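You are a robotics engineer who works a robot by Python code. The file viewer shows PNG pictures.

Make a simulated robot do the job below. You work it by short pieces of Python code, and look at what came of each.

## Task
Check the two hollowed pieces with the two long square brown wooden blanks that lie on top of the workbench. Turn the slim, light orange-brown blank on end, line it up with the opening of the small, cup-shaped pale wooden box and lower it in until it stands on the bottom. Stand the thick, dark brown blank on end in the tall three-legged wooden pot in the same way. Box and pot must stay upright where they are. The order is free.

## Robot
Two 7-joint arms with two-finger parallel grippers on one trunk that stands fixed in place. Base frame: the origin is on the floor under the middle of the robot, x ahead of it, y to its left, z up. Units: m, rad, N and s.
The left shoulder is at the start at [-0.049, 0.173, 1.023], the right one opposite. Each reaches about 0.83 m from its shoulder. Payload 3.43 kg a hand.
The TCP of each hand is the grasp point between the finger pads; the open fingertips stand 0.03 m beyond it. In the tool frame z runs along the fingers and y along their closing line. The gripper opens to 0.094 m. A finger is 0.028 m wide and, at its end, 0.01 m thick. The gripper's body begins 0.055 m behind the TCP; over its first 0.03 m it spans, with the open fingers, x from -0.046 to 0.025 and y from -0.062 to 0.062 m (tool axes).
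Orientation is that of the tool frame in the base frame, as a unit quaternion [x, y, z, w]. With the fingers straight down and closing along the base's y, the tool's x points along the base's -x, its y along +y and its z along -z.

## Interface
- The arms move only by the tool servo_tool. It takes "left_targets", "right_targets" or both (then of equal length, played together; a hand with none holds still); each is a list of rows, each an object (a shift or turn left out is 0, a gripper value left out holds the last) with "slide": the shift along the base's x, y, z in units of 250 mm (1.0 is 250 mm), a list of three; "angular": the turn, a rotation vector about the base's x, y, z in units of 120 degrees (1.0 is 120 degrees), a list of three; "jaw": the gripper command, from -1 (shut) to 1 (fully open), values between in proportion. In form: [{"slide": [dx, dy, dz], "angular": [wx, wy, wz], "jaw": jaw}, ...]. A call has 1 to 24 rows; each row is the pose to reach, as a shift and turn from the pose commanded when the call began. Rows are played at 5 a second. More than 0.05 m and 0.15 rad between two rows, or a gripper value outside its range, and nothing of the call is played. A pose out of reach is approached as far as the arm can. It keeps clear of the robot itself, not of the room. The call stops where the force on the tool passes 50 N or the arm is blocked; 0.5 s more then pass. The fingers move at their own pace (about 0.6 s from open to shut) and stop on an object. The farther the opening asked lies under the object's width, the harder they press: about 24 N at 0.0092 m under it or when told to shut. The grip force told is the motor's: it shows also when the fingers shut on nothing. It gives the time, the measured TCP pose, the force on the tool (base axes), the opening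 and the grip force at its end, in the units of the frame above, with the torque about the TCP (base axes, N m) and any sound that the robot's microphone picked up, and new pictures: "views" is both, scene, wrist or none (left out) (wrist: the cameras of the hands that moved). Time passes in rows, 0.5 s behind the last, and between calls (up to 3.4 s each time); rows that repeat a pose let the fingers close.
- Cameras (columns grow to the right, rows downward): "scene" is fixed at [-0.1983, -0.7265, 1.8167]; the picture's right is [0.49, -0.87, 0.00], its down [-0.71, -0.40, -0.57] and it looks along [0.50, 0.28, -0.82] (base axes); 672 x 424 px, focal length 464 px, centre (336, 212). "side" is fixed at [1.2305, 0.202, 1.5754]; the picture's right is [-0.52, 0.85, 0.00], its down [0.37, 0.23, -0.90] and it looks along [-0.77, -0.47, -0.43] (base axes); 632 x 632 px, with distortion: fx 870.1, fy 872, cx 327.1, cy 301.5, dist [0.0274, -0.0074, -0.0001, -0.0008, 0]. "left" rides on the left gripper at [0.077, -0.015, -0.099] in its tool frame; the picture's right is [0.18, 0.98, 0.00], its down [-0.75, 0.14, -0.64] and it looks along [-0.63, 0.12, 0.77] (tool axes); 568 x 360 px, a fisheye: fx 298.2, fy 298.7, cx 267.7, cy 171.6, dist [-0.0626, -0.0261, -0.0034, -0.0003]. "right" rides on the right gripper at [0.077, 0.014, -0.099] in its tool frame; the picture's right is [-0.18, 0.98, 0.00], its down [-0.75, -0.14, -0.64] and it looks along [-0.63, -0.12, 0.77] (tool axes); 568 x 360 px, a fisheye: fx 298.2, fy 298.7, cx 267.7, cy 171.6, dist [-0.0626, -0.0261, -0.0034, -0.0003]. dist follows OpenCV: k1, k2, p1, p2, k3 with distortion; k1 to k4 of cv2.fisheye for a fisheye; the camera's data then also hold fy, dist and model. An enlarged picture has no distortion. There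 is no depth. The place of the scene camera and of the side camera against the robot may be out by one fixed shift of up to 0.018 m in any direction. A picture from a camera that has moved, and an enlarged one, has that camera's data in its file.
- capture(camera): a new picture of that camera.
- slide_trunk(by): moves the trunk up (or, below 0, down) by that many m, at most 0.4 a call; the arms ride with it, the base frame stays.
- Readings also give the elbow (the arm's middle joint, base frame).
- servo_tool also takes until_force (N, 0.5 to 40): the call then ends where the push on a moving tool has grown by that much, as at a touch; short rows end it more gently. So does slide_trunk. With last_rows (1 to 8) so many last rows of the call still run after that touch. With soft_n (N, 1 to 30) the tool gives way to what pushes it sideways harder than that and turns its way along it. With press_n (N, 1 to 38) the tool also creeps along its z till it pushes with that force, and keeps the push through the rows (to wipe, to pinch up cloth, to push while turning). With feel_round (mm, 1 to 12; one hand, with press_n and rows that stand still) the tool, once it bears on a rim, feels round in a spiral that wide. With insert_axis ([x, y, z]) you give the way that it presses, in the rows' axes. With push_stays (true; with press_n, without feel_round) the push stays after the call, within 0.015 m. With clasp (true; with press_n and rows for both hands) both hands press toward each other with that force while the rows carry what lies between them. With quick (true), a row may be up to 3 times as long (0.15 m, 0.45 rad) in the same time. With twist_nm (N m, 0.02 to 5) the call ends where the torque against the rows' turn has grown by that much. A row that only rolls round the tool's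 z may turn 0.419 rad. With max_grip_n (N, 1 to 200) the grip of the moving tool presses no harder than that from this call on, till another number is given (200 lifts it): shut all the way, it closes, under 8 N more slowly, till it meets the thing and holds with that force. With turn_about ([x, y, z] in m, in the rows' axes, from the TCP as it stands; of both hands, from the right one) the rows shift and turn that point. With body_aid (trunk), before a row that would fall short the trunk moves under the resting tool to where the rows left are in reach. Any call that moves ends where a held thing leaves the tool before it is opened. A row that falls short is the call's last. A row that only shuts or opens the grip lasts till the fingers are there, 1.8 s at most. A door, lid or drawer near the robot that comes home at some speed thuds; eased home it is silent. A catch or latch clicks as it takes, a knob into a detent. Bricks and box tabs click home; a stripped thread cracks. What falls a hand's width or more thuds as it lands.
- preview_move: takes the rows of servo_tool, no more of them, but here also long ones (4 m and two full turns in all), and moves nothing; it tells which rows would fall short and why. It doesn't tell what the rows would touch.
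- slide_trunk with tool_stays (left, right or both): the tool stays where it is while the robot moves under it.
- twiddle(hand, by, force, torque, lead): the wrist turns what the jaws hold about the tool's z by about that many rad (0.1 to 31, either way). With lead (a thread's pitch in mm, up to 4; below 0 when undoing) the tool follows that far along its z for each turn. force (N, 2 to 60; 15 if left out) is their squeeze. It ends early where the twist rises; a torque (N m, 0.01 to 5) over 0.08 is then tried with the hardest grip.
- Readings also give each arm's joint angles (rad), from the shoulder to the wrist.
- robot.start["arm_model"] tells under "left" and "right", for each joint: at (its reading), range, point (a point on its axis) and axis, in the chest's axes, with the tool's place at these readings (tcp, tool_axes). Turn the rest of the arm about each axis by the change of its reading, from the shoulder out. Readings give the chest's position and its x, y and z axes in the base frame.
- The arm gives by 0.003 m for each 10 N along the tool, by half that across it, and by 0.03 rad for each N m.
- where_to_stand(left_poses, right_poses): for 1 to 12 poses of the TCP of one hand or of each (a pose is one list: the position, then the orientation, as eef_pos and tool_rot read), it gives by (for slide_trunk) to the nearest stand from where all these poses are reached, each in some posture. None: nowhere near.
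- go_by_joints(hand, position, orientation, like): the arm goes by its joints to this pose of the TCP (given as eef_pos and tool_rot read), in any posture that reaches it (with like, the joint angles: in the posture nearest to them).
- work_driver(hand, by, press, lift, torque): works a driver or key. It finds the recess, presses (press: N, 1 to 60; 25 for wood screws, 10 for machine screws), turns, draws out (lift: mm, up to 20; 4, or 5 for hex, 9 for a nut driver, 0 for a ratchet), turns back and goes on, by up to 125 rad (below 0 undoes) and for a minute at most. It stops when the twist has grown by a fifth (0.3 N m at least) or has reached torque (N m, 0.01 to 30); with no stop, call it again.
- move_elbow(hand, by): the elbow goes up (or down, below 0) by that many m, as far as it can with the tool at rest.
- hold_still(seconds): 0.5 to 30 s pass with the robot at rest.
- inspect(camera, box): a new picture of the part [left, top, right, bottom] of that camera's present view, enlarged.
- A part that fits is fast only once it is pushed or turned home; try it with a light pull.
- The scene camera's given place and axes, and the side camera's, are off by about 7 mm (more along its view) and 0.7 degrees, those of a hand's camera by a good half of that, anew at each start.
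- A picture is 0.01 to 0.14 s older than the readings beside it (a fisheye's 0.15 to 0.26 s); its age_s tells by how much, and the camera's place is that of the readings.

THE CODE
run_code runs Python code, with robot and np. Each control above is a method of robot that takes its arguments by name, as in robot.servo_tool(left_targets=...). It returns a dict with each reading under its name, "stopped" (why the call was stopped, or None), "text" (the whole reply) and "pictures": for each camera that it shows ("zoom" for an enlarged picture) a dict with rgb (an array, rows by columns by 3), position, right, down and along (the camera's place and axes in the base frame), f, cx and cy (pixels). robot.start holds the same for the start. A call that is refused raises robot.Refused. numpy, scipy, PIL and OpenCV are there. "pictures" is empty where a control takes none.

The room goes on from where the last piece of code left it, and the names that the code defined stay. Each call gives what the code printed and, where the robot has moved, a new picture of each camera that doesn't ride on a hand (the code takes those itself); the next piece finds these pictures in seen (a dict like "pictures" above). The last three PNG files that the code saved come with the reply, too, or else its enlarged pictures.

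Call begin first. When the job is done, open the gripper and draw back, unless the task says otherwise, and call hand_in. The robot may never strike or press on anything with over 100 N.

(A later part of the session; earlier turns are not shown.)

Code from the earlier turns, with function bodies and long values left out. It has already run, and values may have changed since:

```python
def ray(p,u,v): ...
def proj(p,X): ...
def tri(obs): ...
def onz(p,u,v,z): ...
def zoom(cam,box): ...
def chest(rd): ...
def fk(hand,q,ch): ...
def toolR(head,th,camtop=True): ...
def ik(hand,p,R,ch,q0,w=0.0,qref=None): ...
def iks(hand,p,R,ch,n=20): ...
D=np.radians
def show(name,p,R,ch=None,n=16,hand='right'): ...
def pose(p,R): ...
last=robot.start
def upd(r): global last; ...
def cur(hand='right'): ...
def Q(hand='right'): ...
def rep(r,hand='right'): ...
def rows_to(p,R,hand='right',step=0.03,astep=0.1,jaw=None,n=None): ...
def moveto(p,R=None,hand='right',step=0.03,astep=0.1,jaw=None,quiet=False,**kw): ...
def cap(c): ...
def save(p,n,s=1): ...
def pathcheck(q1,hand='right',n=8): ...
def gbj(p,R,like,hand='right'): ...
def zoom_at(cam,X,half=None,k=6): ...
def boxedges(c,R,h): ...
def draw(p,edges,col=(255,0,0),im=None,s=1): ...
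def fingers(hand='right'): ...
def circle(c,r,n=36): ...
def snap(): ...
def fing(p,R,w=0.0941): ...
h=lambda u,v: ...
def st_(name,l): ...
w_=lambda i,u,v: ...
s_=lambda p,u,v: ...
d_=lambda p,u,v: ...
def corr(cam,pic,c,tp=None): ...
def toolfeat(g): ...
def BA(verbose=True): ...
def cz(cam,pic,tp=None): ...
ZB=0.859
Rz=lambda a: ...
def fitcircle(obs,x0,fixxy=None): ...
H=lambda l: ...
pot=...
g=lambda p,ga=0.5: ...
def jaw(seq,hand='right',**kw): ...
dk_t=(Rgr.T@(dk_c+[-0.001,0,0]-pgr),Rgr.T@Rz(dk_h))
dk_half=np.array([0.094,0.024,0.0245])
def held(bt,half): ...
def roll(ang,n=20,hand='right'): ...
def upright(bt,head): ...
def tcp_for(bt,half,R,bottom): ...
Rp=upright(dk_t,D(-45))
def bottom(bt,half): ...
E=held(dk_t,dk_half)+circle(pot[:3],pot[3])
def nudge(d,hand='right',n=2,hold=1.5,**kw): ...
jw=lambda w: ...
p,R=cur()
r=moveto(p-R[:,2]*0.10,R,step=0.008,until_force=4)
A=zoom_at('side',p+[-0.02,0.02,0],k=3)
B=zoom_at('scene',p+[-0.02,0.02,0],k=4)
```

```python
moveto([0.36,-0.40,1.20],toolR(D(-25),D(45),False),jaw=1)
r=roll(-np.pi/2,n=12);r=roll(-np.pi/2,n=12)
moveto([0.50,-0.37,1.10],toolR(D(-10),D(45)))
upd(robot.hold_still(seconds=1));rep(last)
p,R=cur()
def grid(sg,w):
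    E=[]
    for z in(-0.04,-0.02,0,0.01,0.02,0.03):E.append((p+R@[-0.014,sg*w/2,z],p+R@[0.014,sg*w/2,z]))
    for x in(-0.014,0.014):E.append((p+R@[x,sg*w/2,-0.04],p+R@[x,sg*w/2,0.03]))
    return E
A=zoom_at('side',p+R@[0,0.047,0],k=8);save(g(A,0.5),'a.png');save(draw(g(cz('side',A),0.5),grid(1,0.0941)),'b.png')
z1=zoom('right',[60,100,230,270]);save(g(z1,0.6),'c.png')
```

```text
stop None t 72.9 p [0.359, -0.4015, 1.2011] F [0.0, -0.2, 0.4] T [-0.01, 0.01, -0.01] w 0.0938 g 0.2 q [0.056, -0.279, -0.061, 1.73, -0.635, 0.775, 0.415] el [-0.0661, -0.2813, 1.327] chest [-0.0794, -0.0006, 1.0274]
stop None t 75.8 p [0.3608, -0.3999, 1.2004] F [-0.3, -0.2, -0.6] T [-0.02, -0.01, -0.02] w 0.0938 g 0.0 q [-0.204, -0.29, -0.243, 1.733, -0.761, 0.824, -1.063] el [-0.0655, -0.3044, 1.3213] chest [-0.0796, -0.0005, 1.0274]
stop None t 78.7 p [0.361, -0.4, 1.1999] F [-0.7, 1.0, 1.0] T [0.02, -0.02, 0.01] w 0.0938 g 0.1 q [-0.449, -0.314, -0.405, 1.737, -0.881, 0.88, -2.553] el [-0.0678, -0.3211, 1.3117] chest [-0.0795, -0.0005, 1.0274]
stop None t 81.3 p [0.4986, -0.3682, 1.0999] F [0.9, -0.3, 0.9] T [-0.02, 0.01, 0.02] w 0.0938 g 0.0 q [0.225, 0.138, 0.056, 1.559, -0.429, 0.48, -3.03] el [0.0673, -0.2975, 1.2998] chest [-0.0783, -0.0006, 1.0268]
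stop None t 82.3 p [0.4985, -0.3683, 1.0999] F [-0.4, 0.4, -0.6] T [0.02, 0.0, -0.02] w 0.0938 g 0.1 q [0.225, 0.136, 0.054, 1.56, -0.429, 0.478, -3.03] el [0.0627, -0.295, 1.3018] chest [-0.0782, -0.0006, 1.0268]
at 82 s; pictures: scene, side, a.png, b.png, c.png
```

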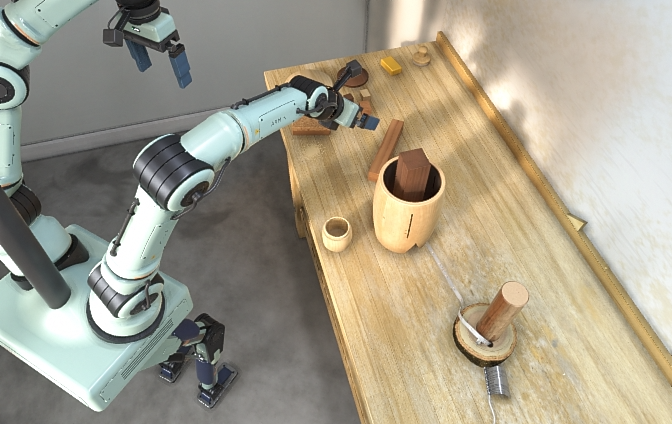

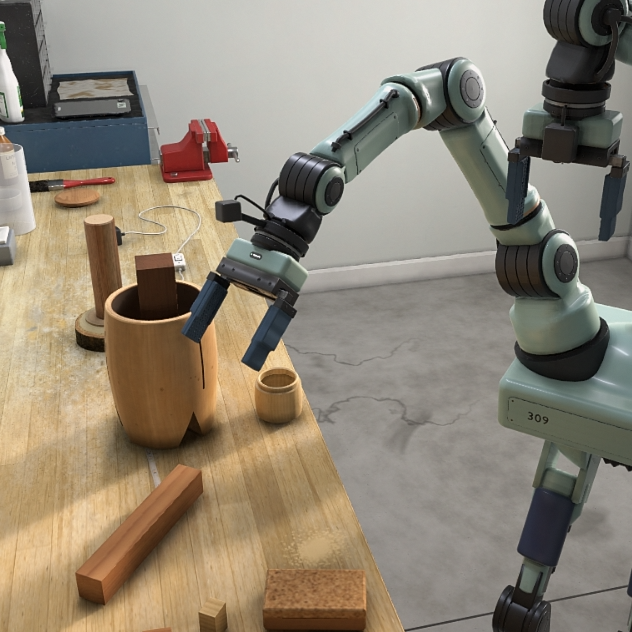

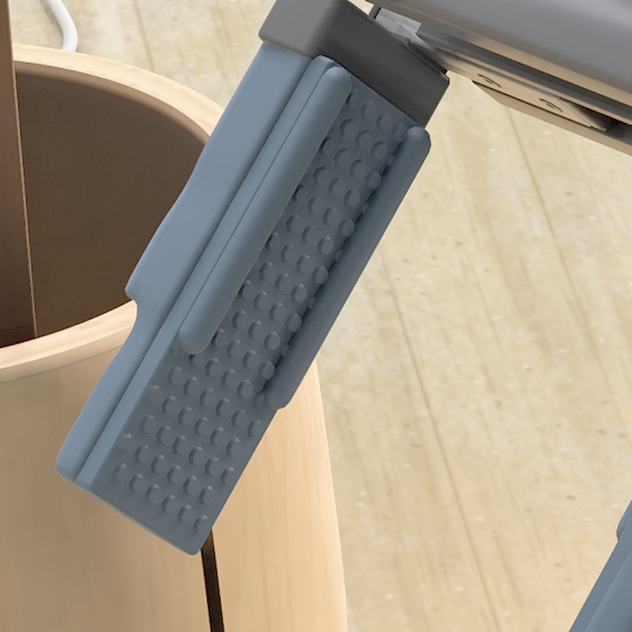

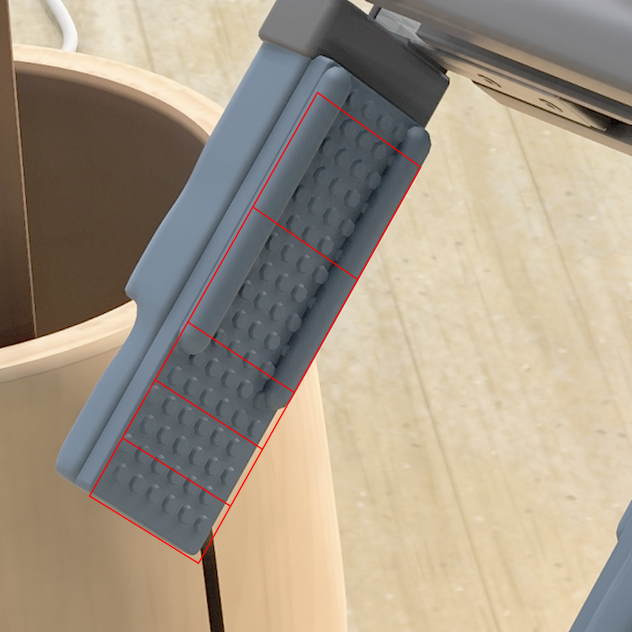

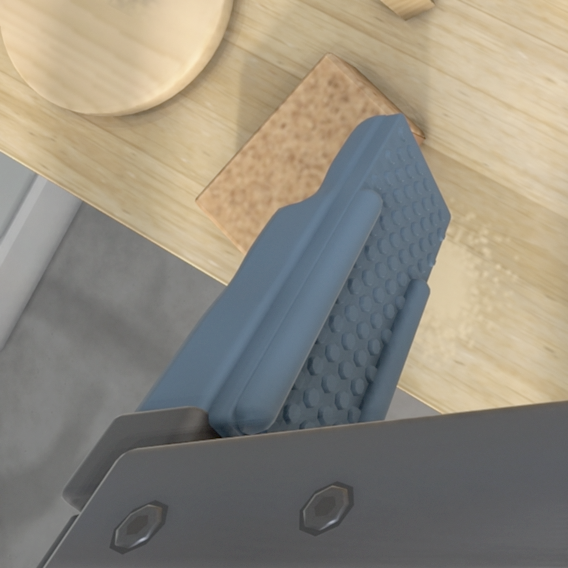

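```python
ch=chest(last)
for hd in(-7,-14):
    show('slim grasp %d'%hd,[0.586,-0.419,0.906],toolR(D(hd),D(50)),ch)
show('slim hover',[0.586,-0.419,1.0],toolR(D(-10),D(50)),ch)
show('box',[0.316,-0.432,1.07],toolR(D(-35),D(40),False),ch,n=10)
```

```text
slim grasp -7
   [ 0.12  0.71 -0.41  1.18 -2.63 -0.4  -0.71] elbow [ 0.206 -0.291  1.187]
   [ 0.2   0.7  -0.27  1.18 -2.83 -0.38 -0.58] elbow [ 0.201 -0.303  1.186]
   [ 0.03  0.75 -0.58  1.18 -2.4  -0.44 -0.86] elbow [ 0.214 -0.274  1.186]
   [-0.02  0.77 -0.7   1.18  0.89  0.48  2.2 ] elbow [ 0.219 -0.263  1.183]
   [-0.08  0.81 -0.82  1.18 -2.11 -0.53 -1.01] elbow [ 0.225 -0.251  1.18 ]
   [ 0.42  0.69  0.13  1.18  2.83 -0.38 -0.15] elbow [ 0.186 -0.337  1.177]
   [ 0.64  0.73  0.53  1.18 -0.84  0.46 -2.97] elbow [ 0.173 -0.369  1.158]
   [ 0.67  0.75  0.59  1.18 -0.9   0.48 -2.93] elbow [ 0.171 -0.374  1.154]
   [ 0.68  0.76  0.62  1.18  2.2  -0.5   0.23] elbow [ 0.17  -0.376  1.152]
   [ 0.82  0.85  0.93  1.18  1.89 -0.63  0.35] elbow [ 0.162 -0.399  1.125]
   [-2.22 -1.   -1.88  1.19  1.58 -0.81  0.4 ] elbow [ 0.156 -0.419  1.083]
   [-2.2  -1.13 -1.66  1.18 -1.74  0.95 -2.76] elbow [ 0.156 -0.424  1.049]
slim grasp -14
   [ 0.01  0.74 -0.56  1.21  0.53  0.36  2.58] elbow [ 0.213 -0.269  1.189]
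   [-0.12  0.81 -0.84  1.21 -2.21 -0.44 -0.8 ] elbow [ 0.226 -0.24   1.183]
   [-0.13  0.82 -0.86  1.21  0.96  0.46  2.32] elbow [ 0.227 -0.238  1.182]
   [ 0.39  0.68  0.11  1.21 -0.58  0.37 -2.92] elbow [ 0.188 -0.33   1.18 ]
   [ 0.41  0.68  0.15  1.21 -0.63  0.38 -2.89] elbow [ 0.187 -0.333  1.179]
   [ 0.53  0.7   0.36  1.21 -0.89  0.43 -2.74] elbow [ 0.18  -0.351  1.17 ]
   [ 0.59  0.72  0.47  1.21  2.13 -0.47  0.47] elbow [ 0.177 -0.36   1.164]
   [ 0.61  0.73  0.53  1.21 -1.06  0.49 -2.65] elbow [ 0.176 -0.364  1.16 ]
   [ 0.8   0.85  0.93  1.21  1.72 -0.67  0.61] elbow [ 0.165 -0.395  1.126]
   [-2.22 -1.08 -1.75  1.21  1.36 -0.94  0.59] elbow [ 0.16  -0.419  1.064]
   [-2.22 -1.1  -1.72  1.21  1.33 -0.96  0.59] elbow [ 0.16  -0.42   1.059]
   [-2.22 -1.31 -1.39  1.21 -2.08  1.17 -2.65] elbow [ 0.166 -0.417  1.002]
slim hover
   [-0.    0.61 -0.52  1.09 -2.82 -0.58 -0.45] elbow [ 0.189 -0.275  1.219]
   [-0.09  0.65 -0.72  1.09  0.54  0.61  2.57] elbow [ 0.197 -0.259  1.218]
   [-0.2   0.73 -0.97  1.09  0.82  0.68  2.44] elbow [ 0.208 -0.237  1.211]
   [-0.21  0.74 -1.    1.09 -2.29 -0.69 -0.72] elbow [ 0.21  -0.234  1.21 ]
   [ 0.6   0.62  0.58  1.09 -0.78  0.67 -2.97] elbow [ 0.161 -0.355  1.192]
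   [ 0.61  0.63  0.6   1.09 -0.8   0.67 -2.96] elbow [ 0.161 -0.356  1.191]
   [ 0.67  0.66  0.74  1.09 -0.92  0.71 -2.91] elbow [ 0.159 -0.366  1.182]
   [ 0.7   0.67  0.79  1.09  2.17 -0.73  0.26] elbow [ 0.158 -0.37   1.178]
   [ 0.84  0.83  1.22  1.09  1.78 -0.92  0.36] elbow [ 0.157 -0.397  1.139]
box
   [ 1.21 -0.4   0.6   2.22  0.29  0.08 -0.29] elbow [-0.024 -0.186  1.346]
   [ 1.26 -0.42  0.64  2.22  0.59  0.09 -0.58] elbow [-0.019 -0.18   1.346]
   [ 0.8  -0.33  0.32  2.22 -1.13  0.17  1.07] elbow [-0.05  -0.227  1.343]
   [ 0.37 -0.31 -0.02  2.22 -1.38  0.31  1.26] elbow [-0.069 -0.262  1.335]
at 82 s; pictures: none, as the robot has not moved
```

```python
moveto([0.47,-0.32,1.17],toolR(D(-18),D(45)))
pv=np.array([0.48,-0.32,1.16]);Rv=toolR(D(-5),D(50))
qv,e=ik('right',pv,Rv,chest(last),np.array([-0.1,0.2,-0.6,1.5,0.5,0.7,2.5]),w=0.002);print(qv,e)
pathcheck(qv)
print('left',cur('left')[0])
```

```text
stop None t 83.4 p [0.4709, -0.3217, 1.1688] F [0.1, 0.4, 0.6] T [0.0, 0.0, -0.01] w 0.0938 g 0.0 q [0.03, 0.028, 0.087, 1.564, -0.763, 0.735, -2.562] el [0.0314, -0.282, 1.3167] chest [-0.0782, -0.0007, 1.0268]
[-0.9979  0.1817 -1.2058  1.4457 -0.0382  0.7451  2.972 ] 0.00015459392549365422
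0.0 tcp [ 0.471 -0.323  1.168] z [ 0.67 -0.22 -0.71] wrist [ 0.333 -0.277  1.313] elbow [ 0.034 -0.283  1.317]
0.14 tcp [ 0.473 -0.324  1.154] z [ 0.65 -0.19 -0.74] wrist [ 0.34  -0.286  1.306] elbow [ 0.041 -0.282  1.316]
0.29 tcp [ 0.474 -0.324  1.144] z [ 0.63 -0.16 -0.76] wrist [ 0.346 -0.292  1.301] elbow [ 0.047 -0.279  1.315]
0.43 tcp [ 0.476 -0.324  1.137] z [ 0.61 -0.13 -0.78] wrist [ 0.35  -0.298  1.298] elbow [ 0.052 -0.274  1.315]
0.57 tcp [ 0.477 -0.323  1.135] z [ 0.6  -0.1  -0.79] wrist [ 0.353 -0.301  1.298] elbow [ 0.056 -0.268  1.315]
0.71 tcp [ 0.478 -0.322  1.138] z [ 0.61 -0.08 -0.79] wrist [ 0.354 -0.304  1.301] elbow [ 0.058 -0.26   1.317]
0.86 tcp [ 0.48  -0.321  1.146] z [ 0.62 -0.07 -0.78] wrist [ 0.353 -0.307  1.307] elbow [ 0.058 -0.252  1.319]
1.0 tcp [ 0.48 -0.32  1.16] z [ 0.64 -0.06 -0.77] wrist [ 0.349 -0.309  1.317] elbow [ 0.056 -0.243  1.322]
left [ 0.2931 -0.0507  1.2499]
at 83 s; pictures: scene, side
```

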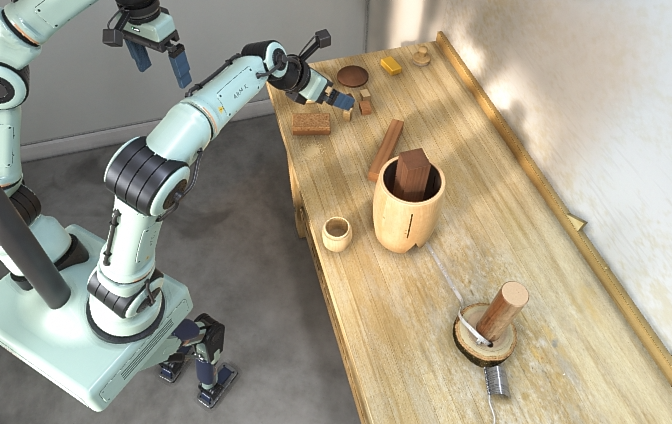

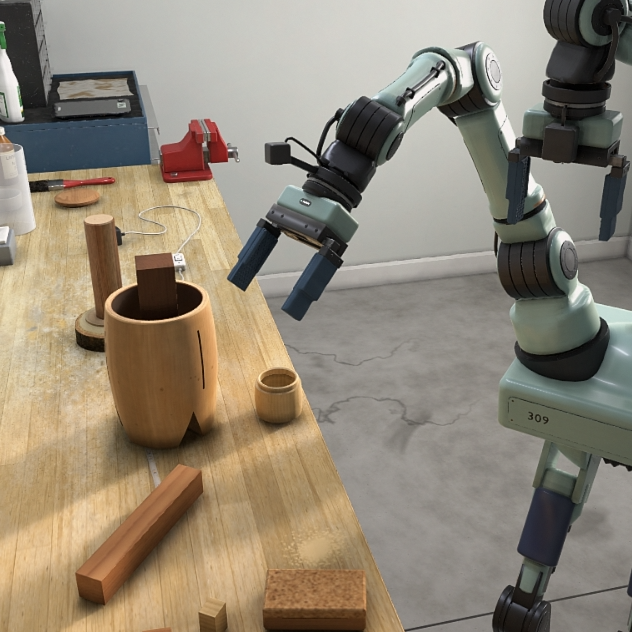

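```python
pv=np.array([0.58,-0.36,1.07]);Rv=toolR(D(3),D(50))
qv,e=ik('right',pv,Rv,chest(last),np.array([-0.1,0.55,-0.6,1.1,0.5,0.7,2.4]),w=0.002);print(qv,e)
pathcheck(qv,n=10)
```

```text
[-0.1707  0.5357 -0.6485  1.0632  0.4429  0.7768  2.4957] 7.624474495416566e-06
0.0 tcp [ 0.471 -0.323  1.168] z [ 0.67 -0.22 -0.71] wrist [ 0.333 -0.277  1.313] elbow [ 0.034 -0.283  1.317]
0.11 tcp [ 0.481 -0.332  1.147] z [ 0.64 -0.18 -0.75] wrist [ 0.351 -0.294  1.301] elbow [ 0.051 -0.284  1.312]
0.22 tcp [ 0.491 -0.339  1.128] z [ 0.61 -0.14 -0.78] wrist [ 0.366 -0.31   1.288] elbow [ 0.068 -0.283  1.305]
0.33 tcp [ 0.501 -0.345  1.112] z [ 0.59 -0.1  -0.8 ] wrist [ 0.381 -0.324  1.276] elbow [ 0.085 -0.282  1.298]
0.44 tcp [ 0.512 -0.35   1.098] z [ 0.58 -0.07 -0.82] wrist [ 0.394 -0.337  1.265] elbow [ 0.101 -0.28   1.291]
0.56 tcp [ 0.524 -0.355  1.087] z [ 0.57 -0.04 -0.82] wrist [ 0.406 -0.347  1.255] elbow [ 0.117 -0.277  1.283]
0.67 tcp [ 0.537 -0.358  1.078] z [ 0.58 -0.01 -0.81] wrist [ 0.418 -0.356  1.245] elbow [ 0.131 -0.272  1.275]
0.78 tcp [ 0.55  -0.36   1.073] z [ 0.59  0.01 -0.8 ] wrist [ 0.428 -0.362  1.238] elbow [ 0.145 -0.267  1.266]
0.89 tcp [ 0.565 -0.361  1.07 ] z [ 0.62  0.02 -0.79] wrist [ 0.439 -0.366  1.232] elbow [ 0.159 -0.261  1.257]
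1.0 tcp [ 0.58 -0.36  1.07] z [ 0.64  0.03 -0.77] wrist [ 0.448 -0.367  1.227] elbow [ 0.171 -0.254  1.248]
at 83 s; pictures: none, as the robot has not moved
```

```python
gbj(pv,Rv,qv)
moveto([0.60,-0.39,1.03],toolR(D(-3),D(50)),step=0.015)
w,A,B=snap();rep(last)
sl_h=D(8.3);sl_half=np.array([0.106,0.0172,0.0172]);sl_c=np.array([0.6291,-0.413,ZB+0.0174])
slE=boxedges(sl_c,Rz(sl_h),sl_half)
save(draw(cz('right',w,cur()),slE,s=2),'a.png')
Ds=zoom('side',[60,450,220,610]);Ss=zoom('scene',[320,105,448,186])
save(draw(cz('side',Ds),slE),'b.png');save(draw(cz('scene',Ss),slE),'c.png')
```

```text
stop None t 89.4 p [0.5811, -0.3601, 1.0706] F [0.4, 0.2, -0.5] T [0.03, 0.0, 0.0] w 0.0938 g 0.1 q [-0.157, 0.538, -0.632, 1.049, 0.433, 0.787, 2.503] el [0.1703, -0.256, 1.2453] chest [-0.0781, -0.0006, 1.0268]
stop None t 90.8 p [0.5982, -0.3892, 1.0301] F [0.8, 0.3, 0.3] T [0.05, 0.01, -0.02] w 0.0938 g 0.0 q [-0.08, 0.648, -0.642, 0.977, 0.476, 0.724, 2.56] el [0.1959, -0.2577, 1.2167] chest [-0.0783, -0.0005, 1.0268]
stop None t 91.8 p [0.5983, -0.3888, 1.0297] F [0.2, 0.3, -0.4] T [0.02, -0.01, 0.01] w 0.0938 g 0.1 q [-0.082, 0.648, -0.642, 0.979, 0.476, 0.723, 2.562] el [0.1959, -0.2577, 1.2167] chest [-0.0782, -0.0006, 1.0268]
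at 92 s; pictures: scene, side, a.png, b.png, c.png
```

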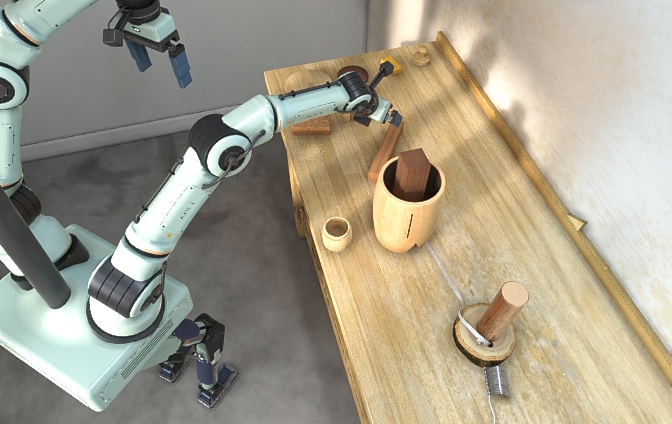

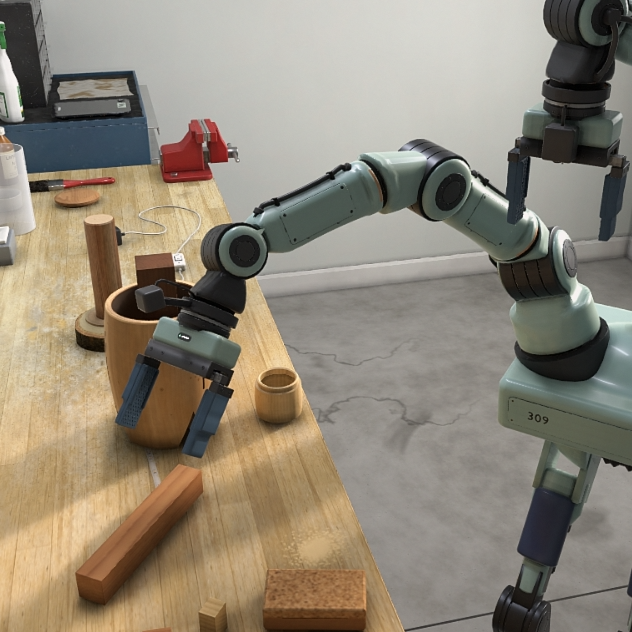

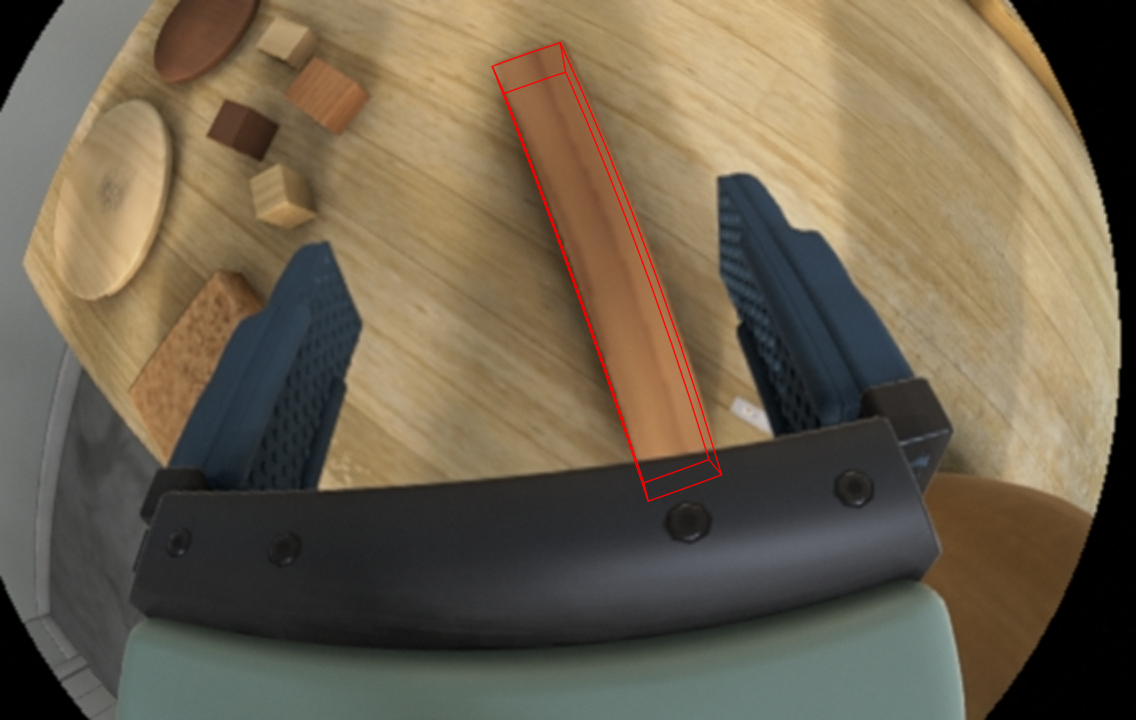

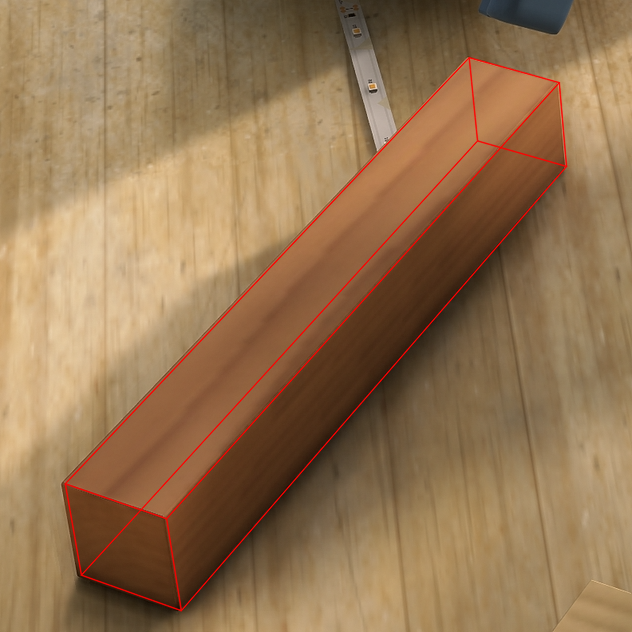

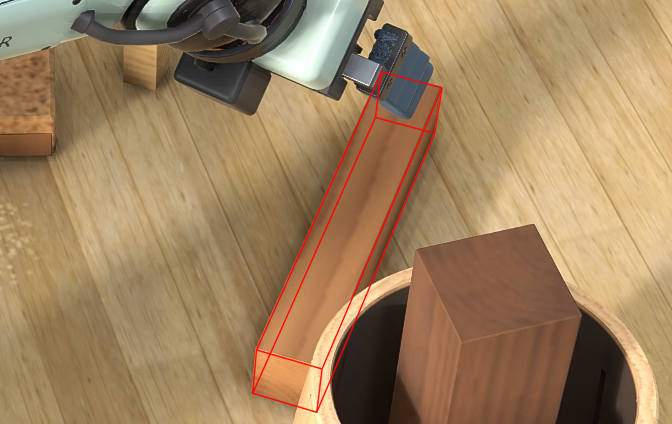

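```python
u=np.array([np.cos(sl_h),np.sin(sl_h),0]);pg=sl_c-u*0.046;pg[2]=0.9055;Rg=toolR(D(-6),D(50));print(pg)
rows=rows_to(pg+[0,0,0.06],Rg,step=0.015)
print(robot.preview_move(right_targets=rows+rows_to(pg,Rg,n=1))['text'])
r=moveto(pg+[0,0,0.06],Rg,step=0.01,until_force=4)
def potclear():
    t,T,pts=fk('right',Q(),chest(last))
    seg=np.vstack([np.linspace(pts[3],pts[5],10),np.linspace(pts[5],t,10)])
    d=np.linalg.norm(seg[:,:2]-pot[:2],axis=1);i=d.argmin();print('closest to pot axis',d[i],seg[i])
potclear()
if not r['stopped']:
    r=moveto(pg,Rg,step=0.006,until_force=4);potclear()
upd(robot.hold_still(seconds=0.5));rep(last)
save(draw(cz('right',cap('right'),cur()),slE,s=2),'a.png')
save(zoom_at('side',pg,k=4),'b.png');save(zoom_at('scene',[0.48,-0.45,1.0],k=3.5),'c.png')
```

```text
[ 0.5836 -0.4196  0.9055]
every row is in reach
stop None t 95.3 p [0.5837, -0.4207, 0.965] F [0.1, 0.1, -0.3] T [-0.01, 0.0, -0.02] w 0.0938 g 0.0 q [0.019, 0.66, -0.565, 1.126, 0.557, 0.553, 2.433] el [0.1969, -0.2756, 1.2043] chest [-0.0782, -0.0006, 1.0268]
closest to pot axis 0.1526816027579455 [ 0.4536 -0.4075  1.1219]
stop None t 98.3 p [0.5824, -0.4197, 0.9062] F [0.2, -0.4, 0.0] T [-0.03, -0.01, -0.03] w 0.0938 g 0.0 q [0.098, 0.719, -0.469, 1.183, 0.627, 0.426, 2.321] el [0.2067, -0.283, 1.1876] chest [-0.0782, -0.0006, 1.0268]
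closest to pot axis 0.1527654000531083 [ 0.4529 -0.4073  1.0636]
stop None t 98.8 p [0.5852, -0.4184, 0.9047] F [-0.9, -0.2, 0.4] T [0.0, 0.03, 0.04] w 0.0938 g 0.0 q [0.096, 0.721, -0.469, 1.18, 0.627, 0.426, 2.325] el [0.2081, -0.2854, 1.187] chest [-0.0782, -0.0006, 1.0268]
at 99 s; pictures: scene, side, a.png, b.png, c.png
```

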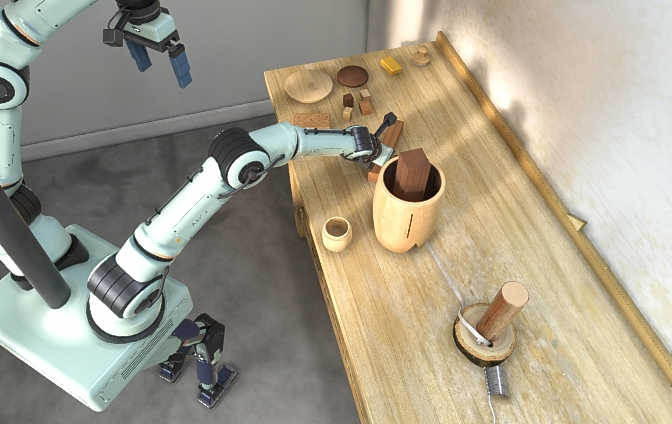

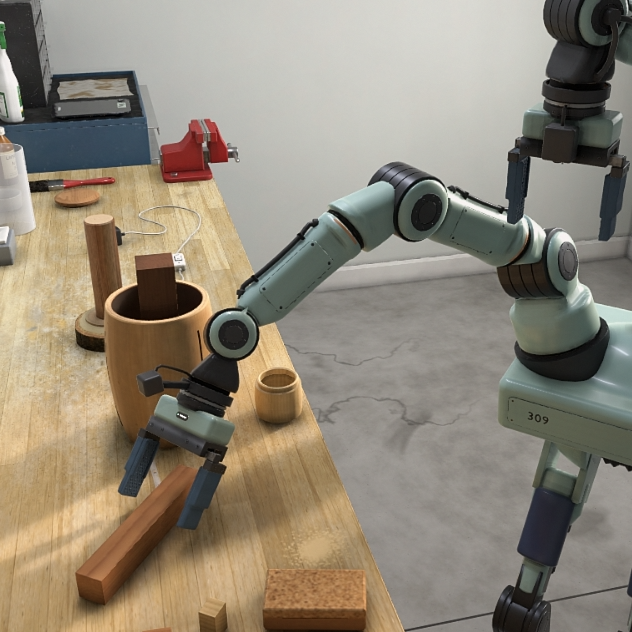

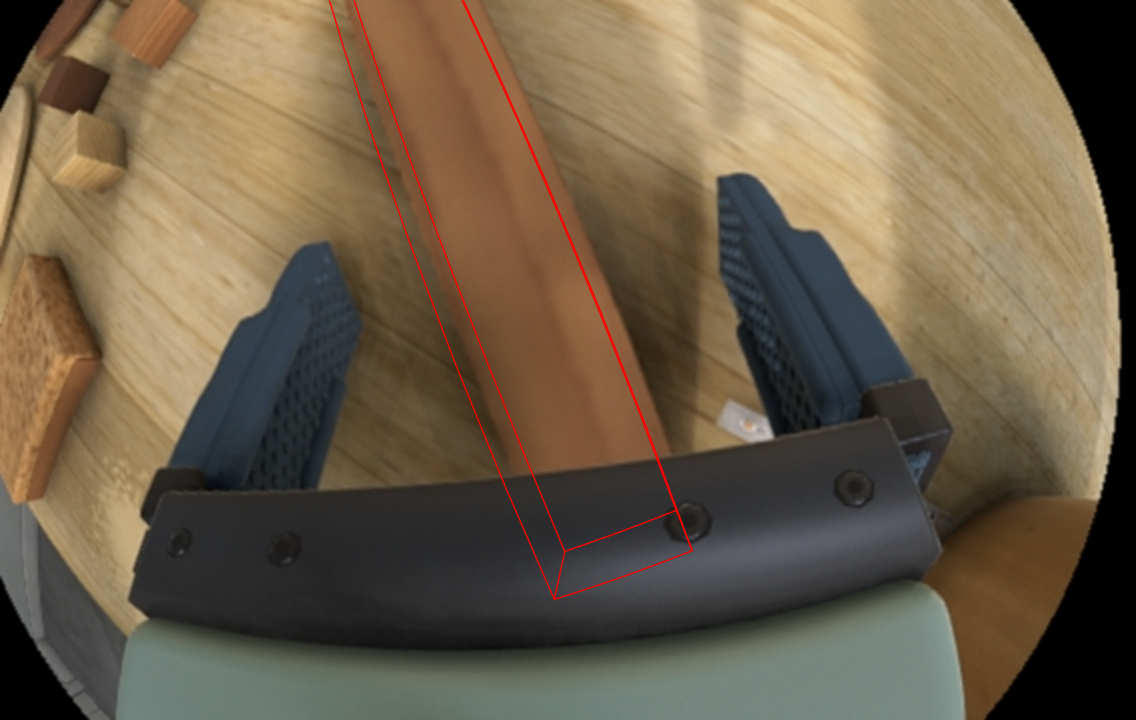

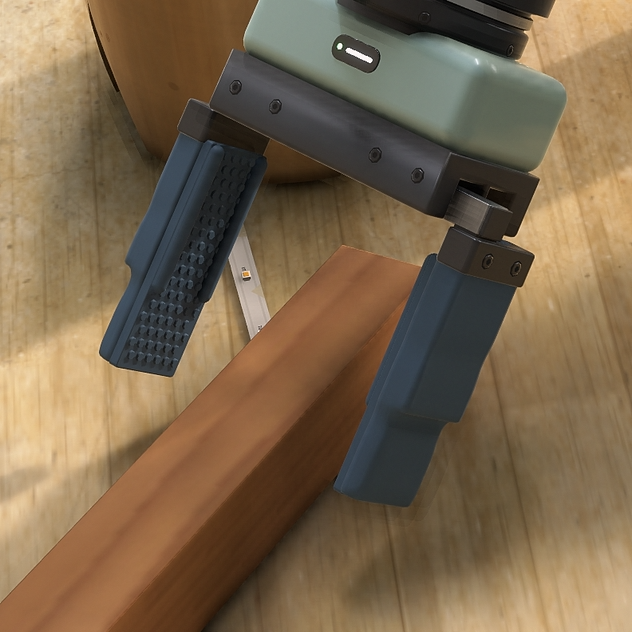

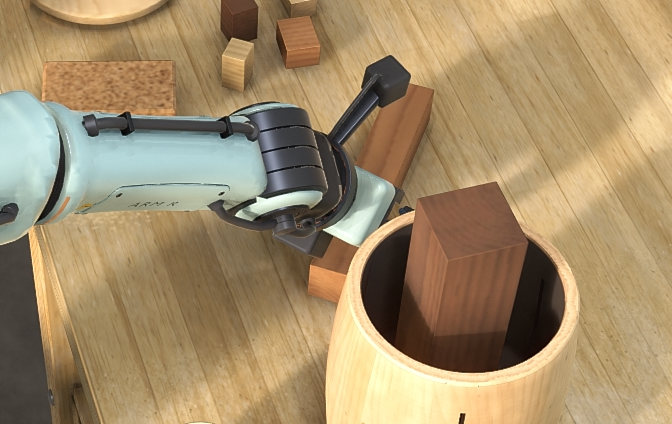

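```python
jaw([jw(x) for x in(0.08,0.07,0.06,0.055,0.05,0.046,0.043,0.040,0.037,0.034,0.031,0.031,0.031)])
save(cap('right'),'a.png',2);save(zoom_at('side',pg+[0.03,0,-0.02],k=3.3),'b.png')
```

```text
stop None t 102.1 p [0.5841, -0.4189, 0.9067] F [-0.3, 0.4, 3.3] T [0.0, -0.06, -0.09] w 0.0348 g 9.0 q [0.094, 0.717, -0.471, 1.189, 0.628, 0.419, 2.325] el [0.2097, -0.2843, 1.1873] chest [-0.0783, -0.0005, 1.0268]
at 102 s; pictures: scene, side, a.png, b.png
```

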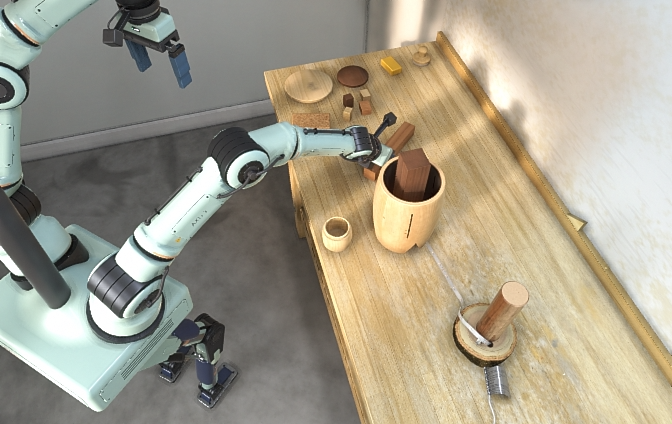

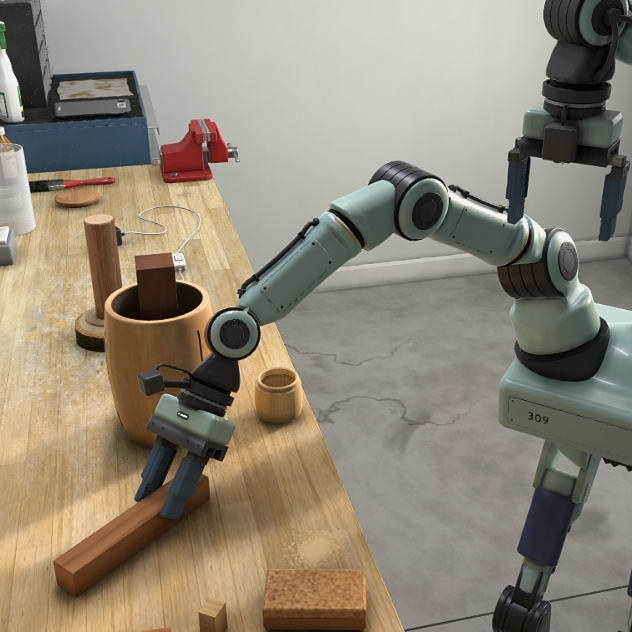

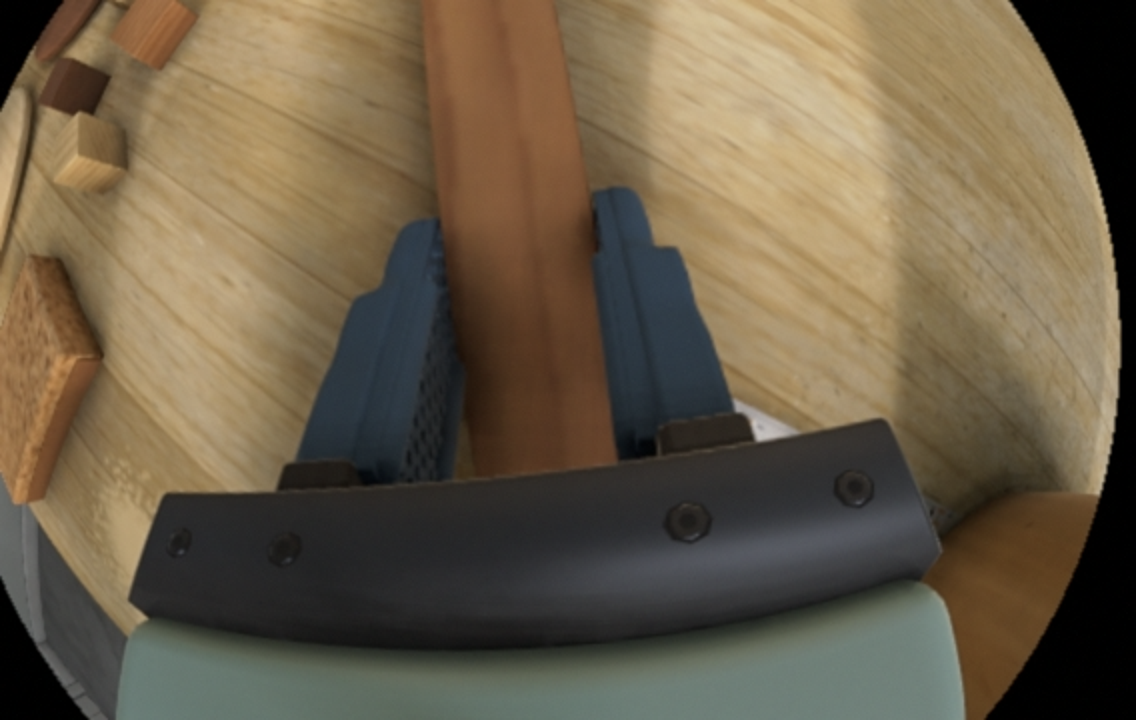

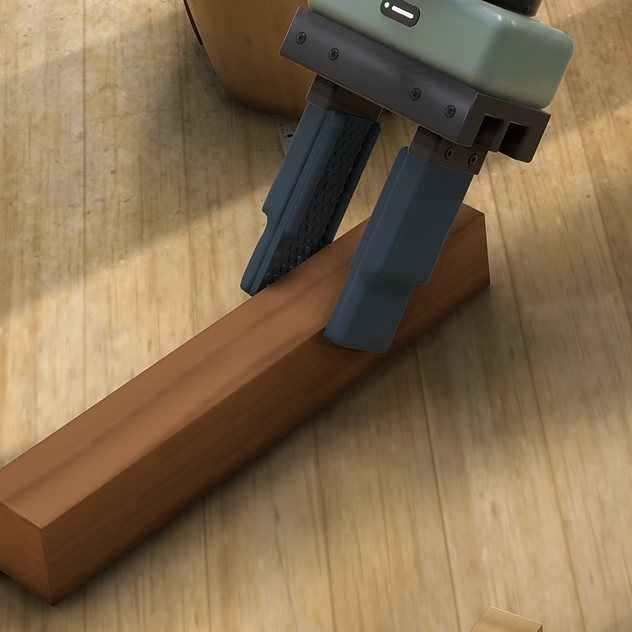

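```python
jaw([jw(0.04),jw(0.048),jw(0.052),jw(0.052)])
hh=np.array([np.cos(D(-6)),np.sin(D(-6)),0])
nudge(hh*0.014+[0,0,0.001],n=4,hold=0.5)
jaw([jw(x) for x in(0.045,0.040,0.037,0.034,0.031,0.028,0.02)]+[-1,-1,-1])
upd(robot.hold_still(seconds=1));rep(last)
Ds=zoom('side',[40,440,230,630]);save(Ds,'b.png');save(cap('right'),'a.png',2)
```

```text
stop None t 103.5 p [0.5843, -0.4188, 0.9048] F [0.2, -0.2, -1.1] T [0.01, -0.02, -0.01] w 0.052 g 0.1 q [0.093, 0.719, -0.473, 1.187, 0.628, 0.421, 2.328] el [0.2055, -0.2852, 1.186] chest [-0.0782, -0.0006, 1.0268]
None [0.5979, -0.4219, 0.9073] [0.7, 0.4, 0.4] [0.0, 0.02, 0.02]
stop None t 107.9 p [0.5982, -0.4217, 0.9074] F [-0.3, 0.3, 0.1] T [-0.03, -0.12, -0.02] w 0.0348 g 23.7 q [0.093, 0.77, -0.497, 1.091, 0.621, 0.469, 2.37] el [0.2127, -0.2791, 1.1739] chest [-0.0782, -0.0006, 1.0268]
stop None t 108.9 p [0.5982, -0.4217, 0.9074] F [0.9, 0.3, -0.6] T [-0.06, -0.11, -0.01] w 0.0348 g 23.7 q [0.093, 0.77, -0.497, 1.091, 0.621, 0.469, 2.37] el [0.2127, -0.2791, 1.1739] chest [-0.0782, -0.0006, 1.0268]
at 109 s; pictures: scene, side, b.png, a.png
```

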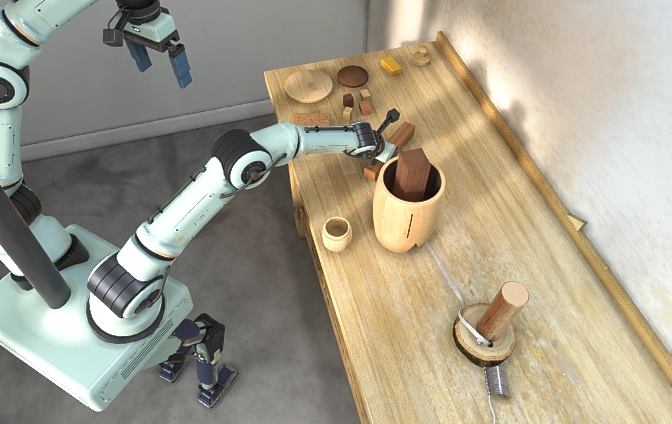

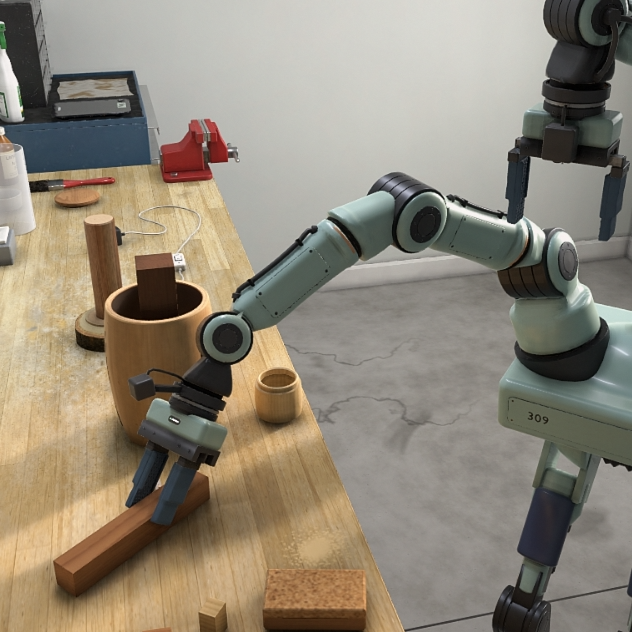

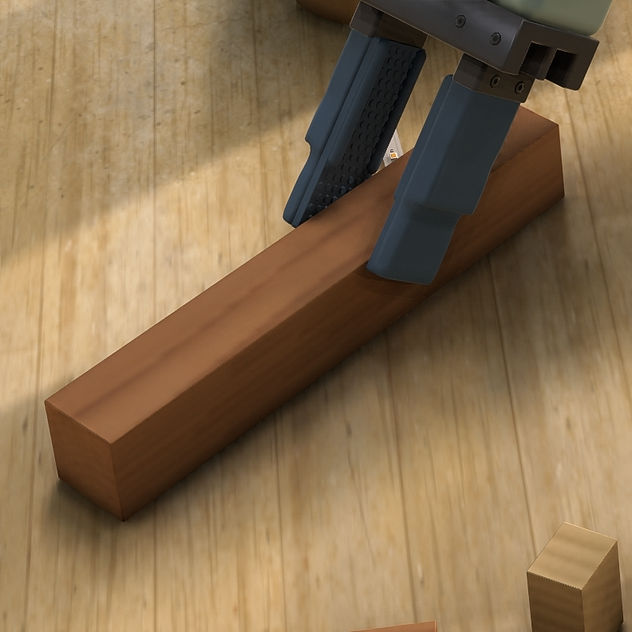

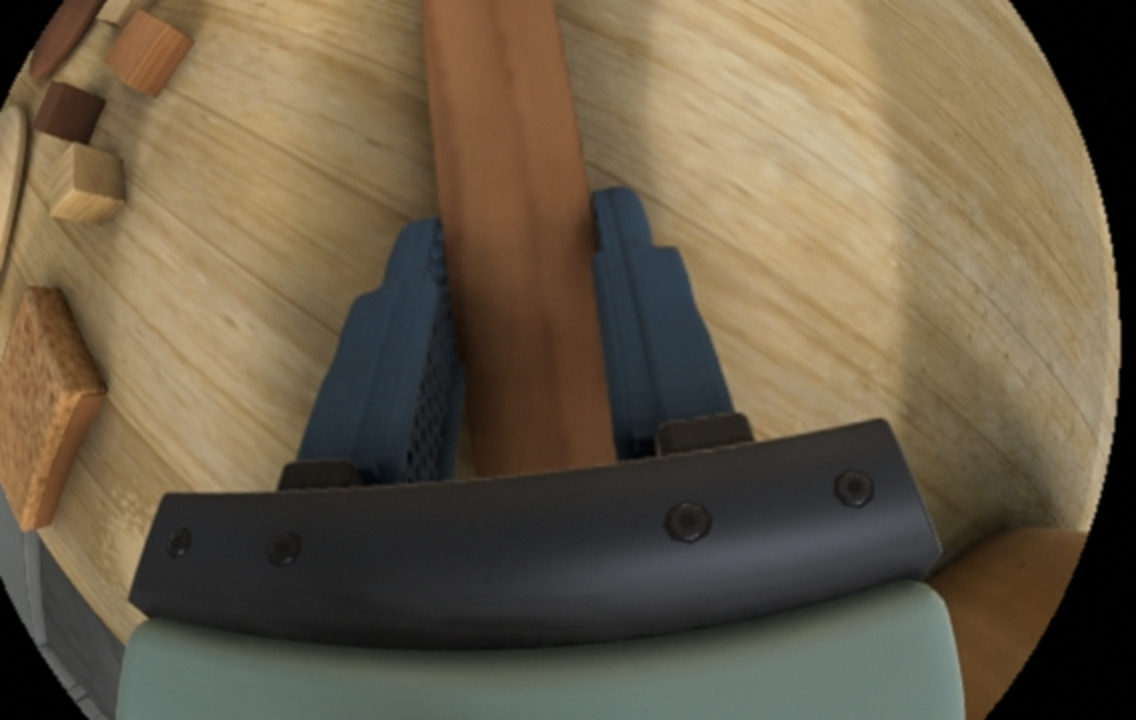

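```python
ds=cz('side',Ds);zt=ZB+0.0349
Bq=onz(ds,45,401,zt);Aq=onz(ds,112,443,zt);Cq=onz(ds,558,124,zt);print(Aq,Bq,Cq,np.linalg.norm(Aq-Bq),np.linalg.norm(Aq-Cq))
u=(Aq-Cq)/np.linalg.norm(Aq-Cq);sl_h=np.arctan2(u[1],u[0]);print(np.degrees(sl_h))
sl_half=np.array([np.linalg.norm(Aq-Cq)/2,0.0175,0.0175]);sl_c=(Aq+Cq)/2+(Bq-Aq)/2;sl_c[2]=ZB+0.0175
pgr,Rgr=cur();sl_t=(Rgr.T@(sl_c-pgr),Rgr.T@Rz(sl_h));print(sl_t)
moveto(pgr+[0,0.003,0.03],Rgr,step=0.005)
upd(robot.hold_still(seconds=2));rep(last)
Ds=zoom('side',[30,420,220,610]);save(draw(cz('side',Ds),held(sl_t,sl_half)),'b.png')
```

```text
[ 0.739  -0.416   0.8939] [ 0.7367 -0.4501  0.8939] [ 0.5283 -0.3954  0.8939] 0.034218004614991755 0.21172856656924105
-5.5589105834671795
(array([ 0.0062, -0.0026,  0.0457]), array([[ 0.7641, -0.0074,  0.6451],
       [-0.0093, -1.    , -0.0005],
       [ 0.645 , -0.0056, -0.7641]]))
stop None t 110.7 p [0.5972, -0.4189, 0.9359] F [0.6, 0.3, -1.8] T [0.0, 0.04, -0.02] w 0.0348 g 24.0 q [0.047, 0.738, -0.552, 1.068, 0.588, 0.532, 2.428] el [0.2106, -0.2775, 1.1848] chest [-0.0781, -0.0007, 1.0268]
stop None t 112.7 p [0.5972, -0.4188, 0.9356] F [-0.1, -0.5, -1.4] T [0.01, 0.06, 0.0] w 0.0348 g 23.2 q [0.047, 0.738, -0.552, 1.068, 0.588, 0.532, 2.428] el [0.2106, -0.2775, 1.1848] chest [-0.0781, -0.0007, 1.0268]
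at 113 s; pictures: scene, side, b.png
```

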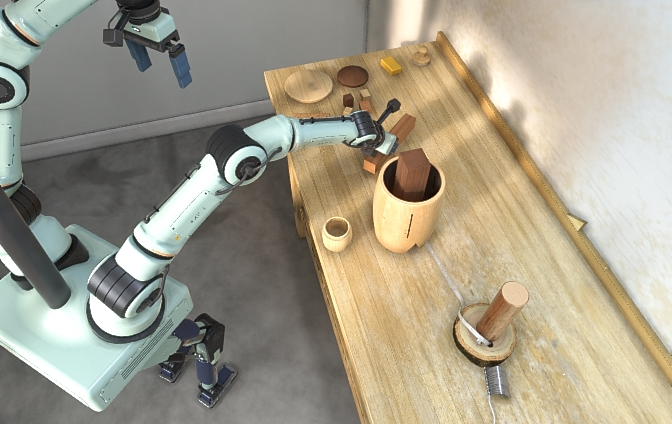

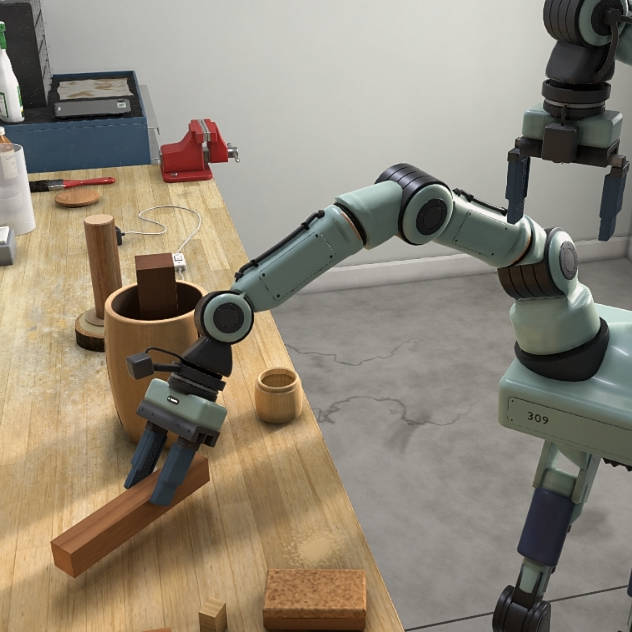

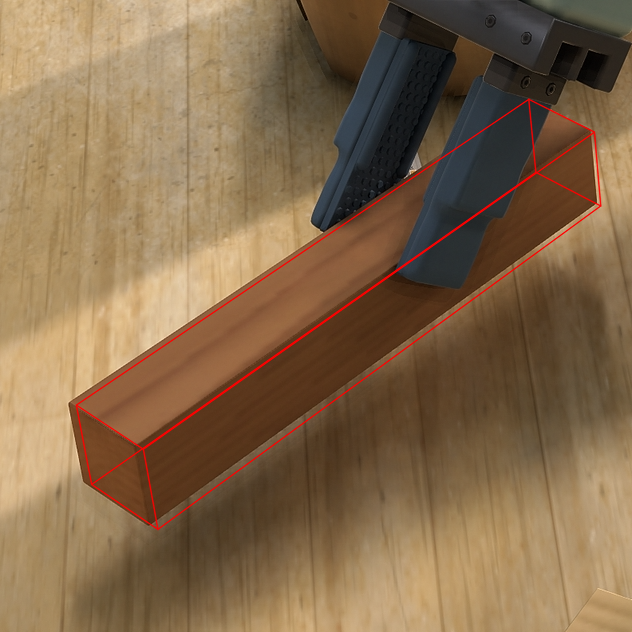

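```python
moveto([0.59,-0.38,1.00],Rgr,step=0.012)
moveto([0.56,-0.33,1.10],toolR(D(5),D(48)),step=0.012,astep=0.05)
ch=chest(last)
for hd in(0,-15,-35,-60,-75):
    for z in(1.08,1.0):
        q,e=ik('right',np.array([0.316-0.028*np.cos(D(hd)),-0.432-0.028*np.sin(D(hd)),z]),toolR(D(hd),D(40),False),ch,np.array([0.2,-0.3,-0.2,2.2,-1.0,0.4,1.0]),w=0.003)
        print(hd,z,np.round(q,2),round(e,4),fk('right',q,ch)[2][3])
p,R=cur()
print(robot.preview_move(right_targets=[{'angular':list(map(float,-R[:,2]*np.pi*i/24/D(120)))} for i in range(1,25)])['text'])
```

```text
stop None t 114.6 p [0.5903, -0.3784, 1.0002] F [0.5, -0.3, -2.2] T [-0.01, 0.05, -0.01] w 0.0348 g 23.2 q [-0.148, 0.634, -0.682, 1.138, 0.49, 0.588, 2.574] el [0.1929, -0.2476, 1.2274] chest [-0.0781, -0.0006, 1.0268]
stop None t 117.0 p [0.5602, -0.3307, 1.0997] F [0.8, -0.1, -2.0] T [-0.02, 0.04, 0.01] w 0.0348 g 24.2 q [-0.307, 0.417, -0.686, 1.206, 0.391, 0.719, 2.505] el [0.1405, -0.2461, 1.2775] chest [-0.078, -0.0006, 1.0268]
0 1.08 [-0.69 -0.77 -0.84  2.12 -0.89  0.59 -0.01] 0.0002 [-0.1672 -0.4022  1.2205]
0 1.0 [ 0.39 -0.19 -0.42  2.25 -1.87 -0.48  1.09] 0.0002 [-0.0435 -0.2864  1.3273]
-15 1.08 [-0.28 -0.55 -0.59  2.23 -0.96  0.36  0.39] 0.0002 [-0.1464 -0.3284  1.2909]
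-15 1.0 [ 0.3  -0.26 -0.36  2.37 -1.18 -0.17  0.65] 0.0001 [-0.0632 -0.2805  1.3291]
-35 1.08 [ 0.28 -0.41 -0.05  2.29 -1.33  0.37  1.21] 0.0001 [-0.1015 -0.2573  1.332 ]
-35 1.0 [-0.16 -0.29 -0.52  2.43 -2.1   0.47  1.92] 0.0004 [-0.0706 -0.3089  1.3172]
-60 1.08 [ 0.18 -0.24  0.1   2.2  -1.42  0.9   1.74] 0.0001 [-0.0513 -0.2739  1.3316]
-60 1.0 [ 0.1  -0.1  -0.06  2.34 -1.72  0.85  2.11] 0.0002 [-0.0062 -0.2877  1.3239]
-75 1.08 [ 0.07 -0.1   0.08  2.08 -1.36  1.18  1.91] 0.0001 [-0.0076 -0.2828  1.3259]
-75 1.0 [ 0.02  0.03 -0.06  2.21 -1.52  1.08  2.19] 0.0001 [ 0.0338 -0.2871  1.3158]
every row is in reach
at 117 s; pictures: scene, side
```

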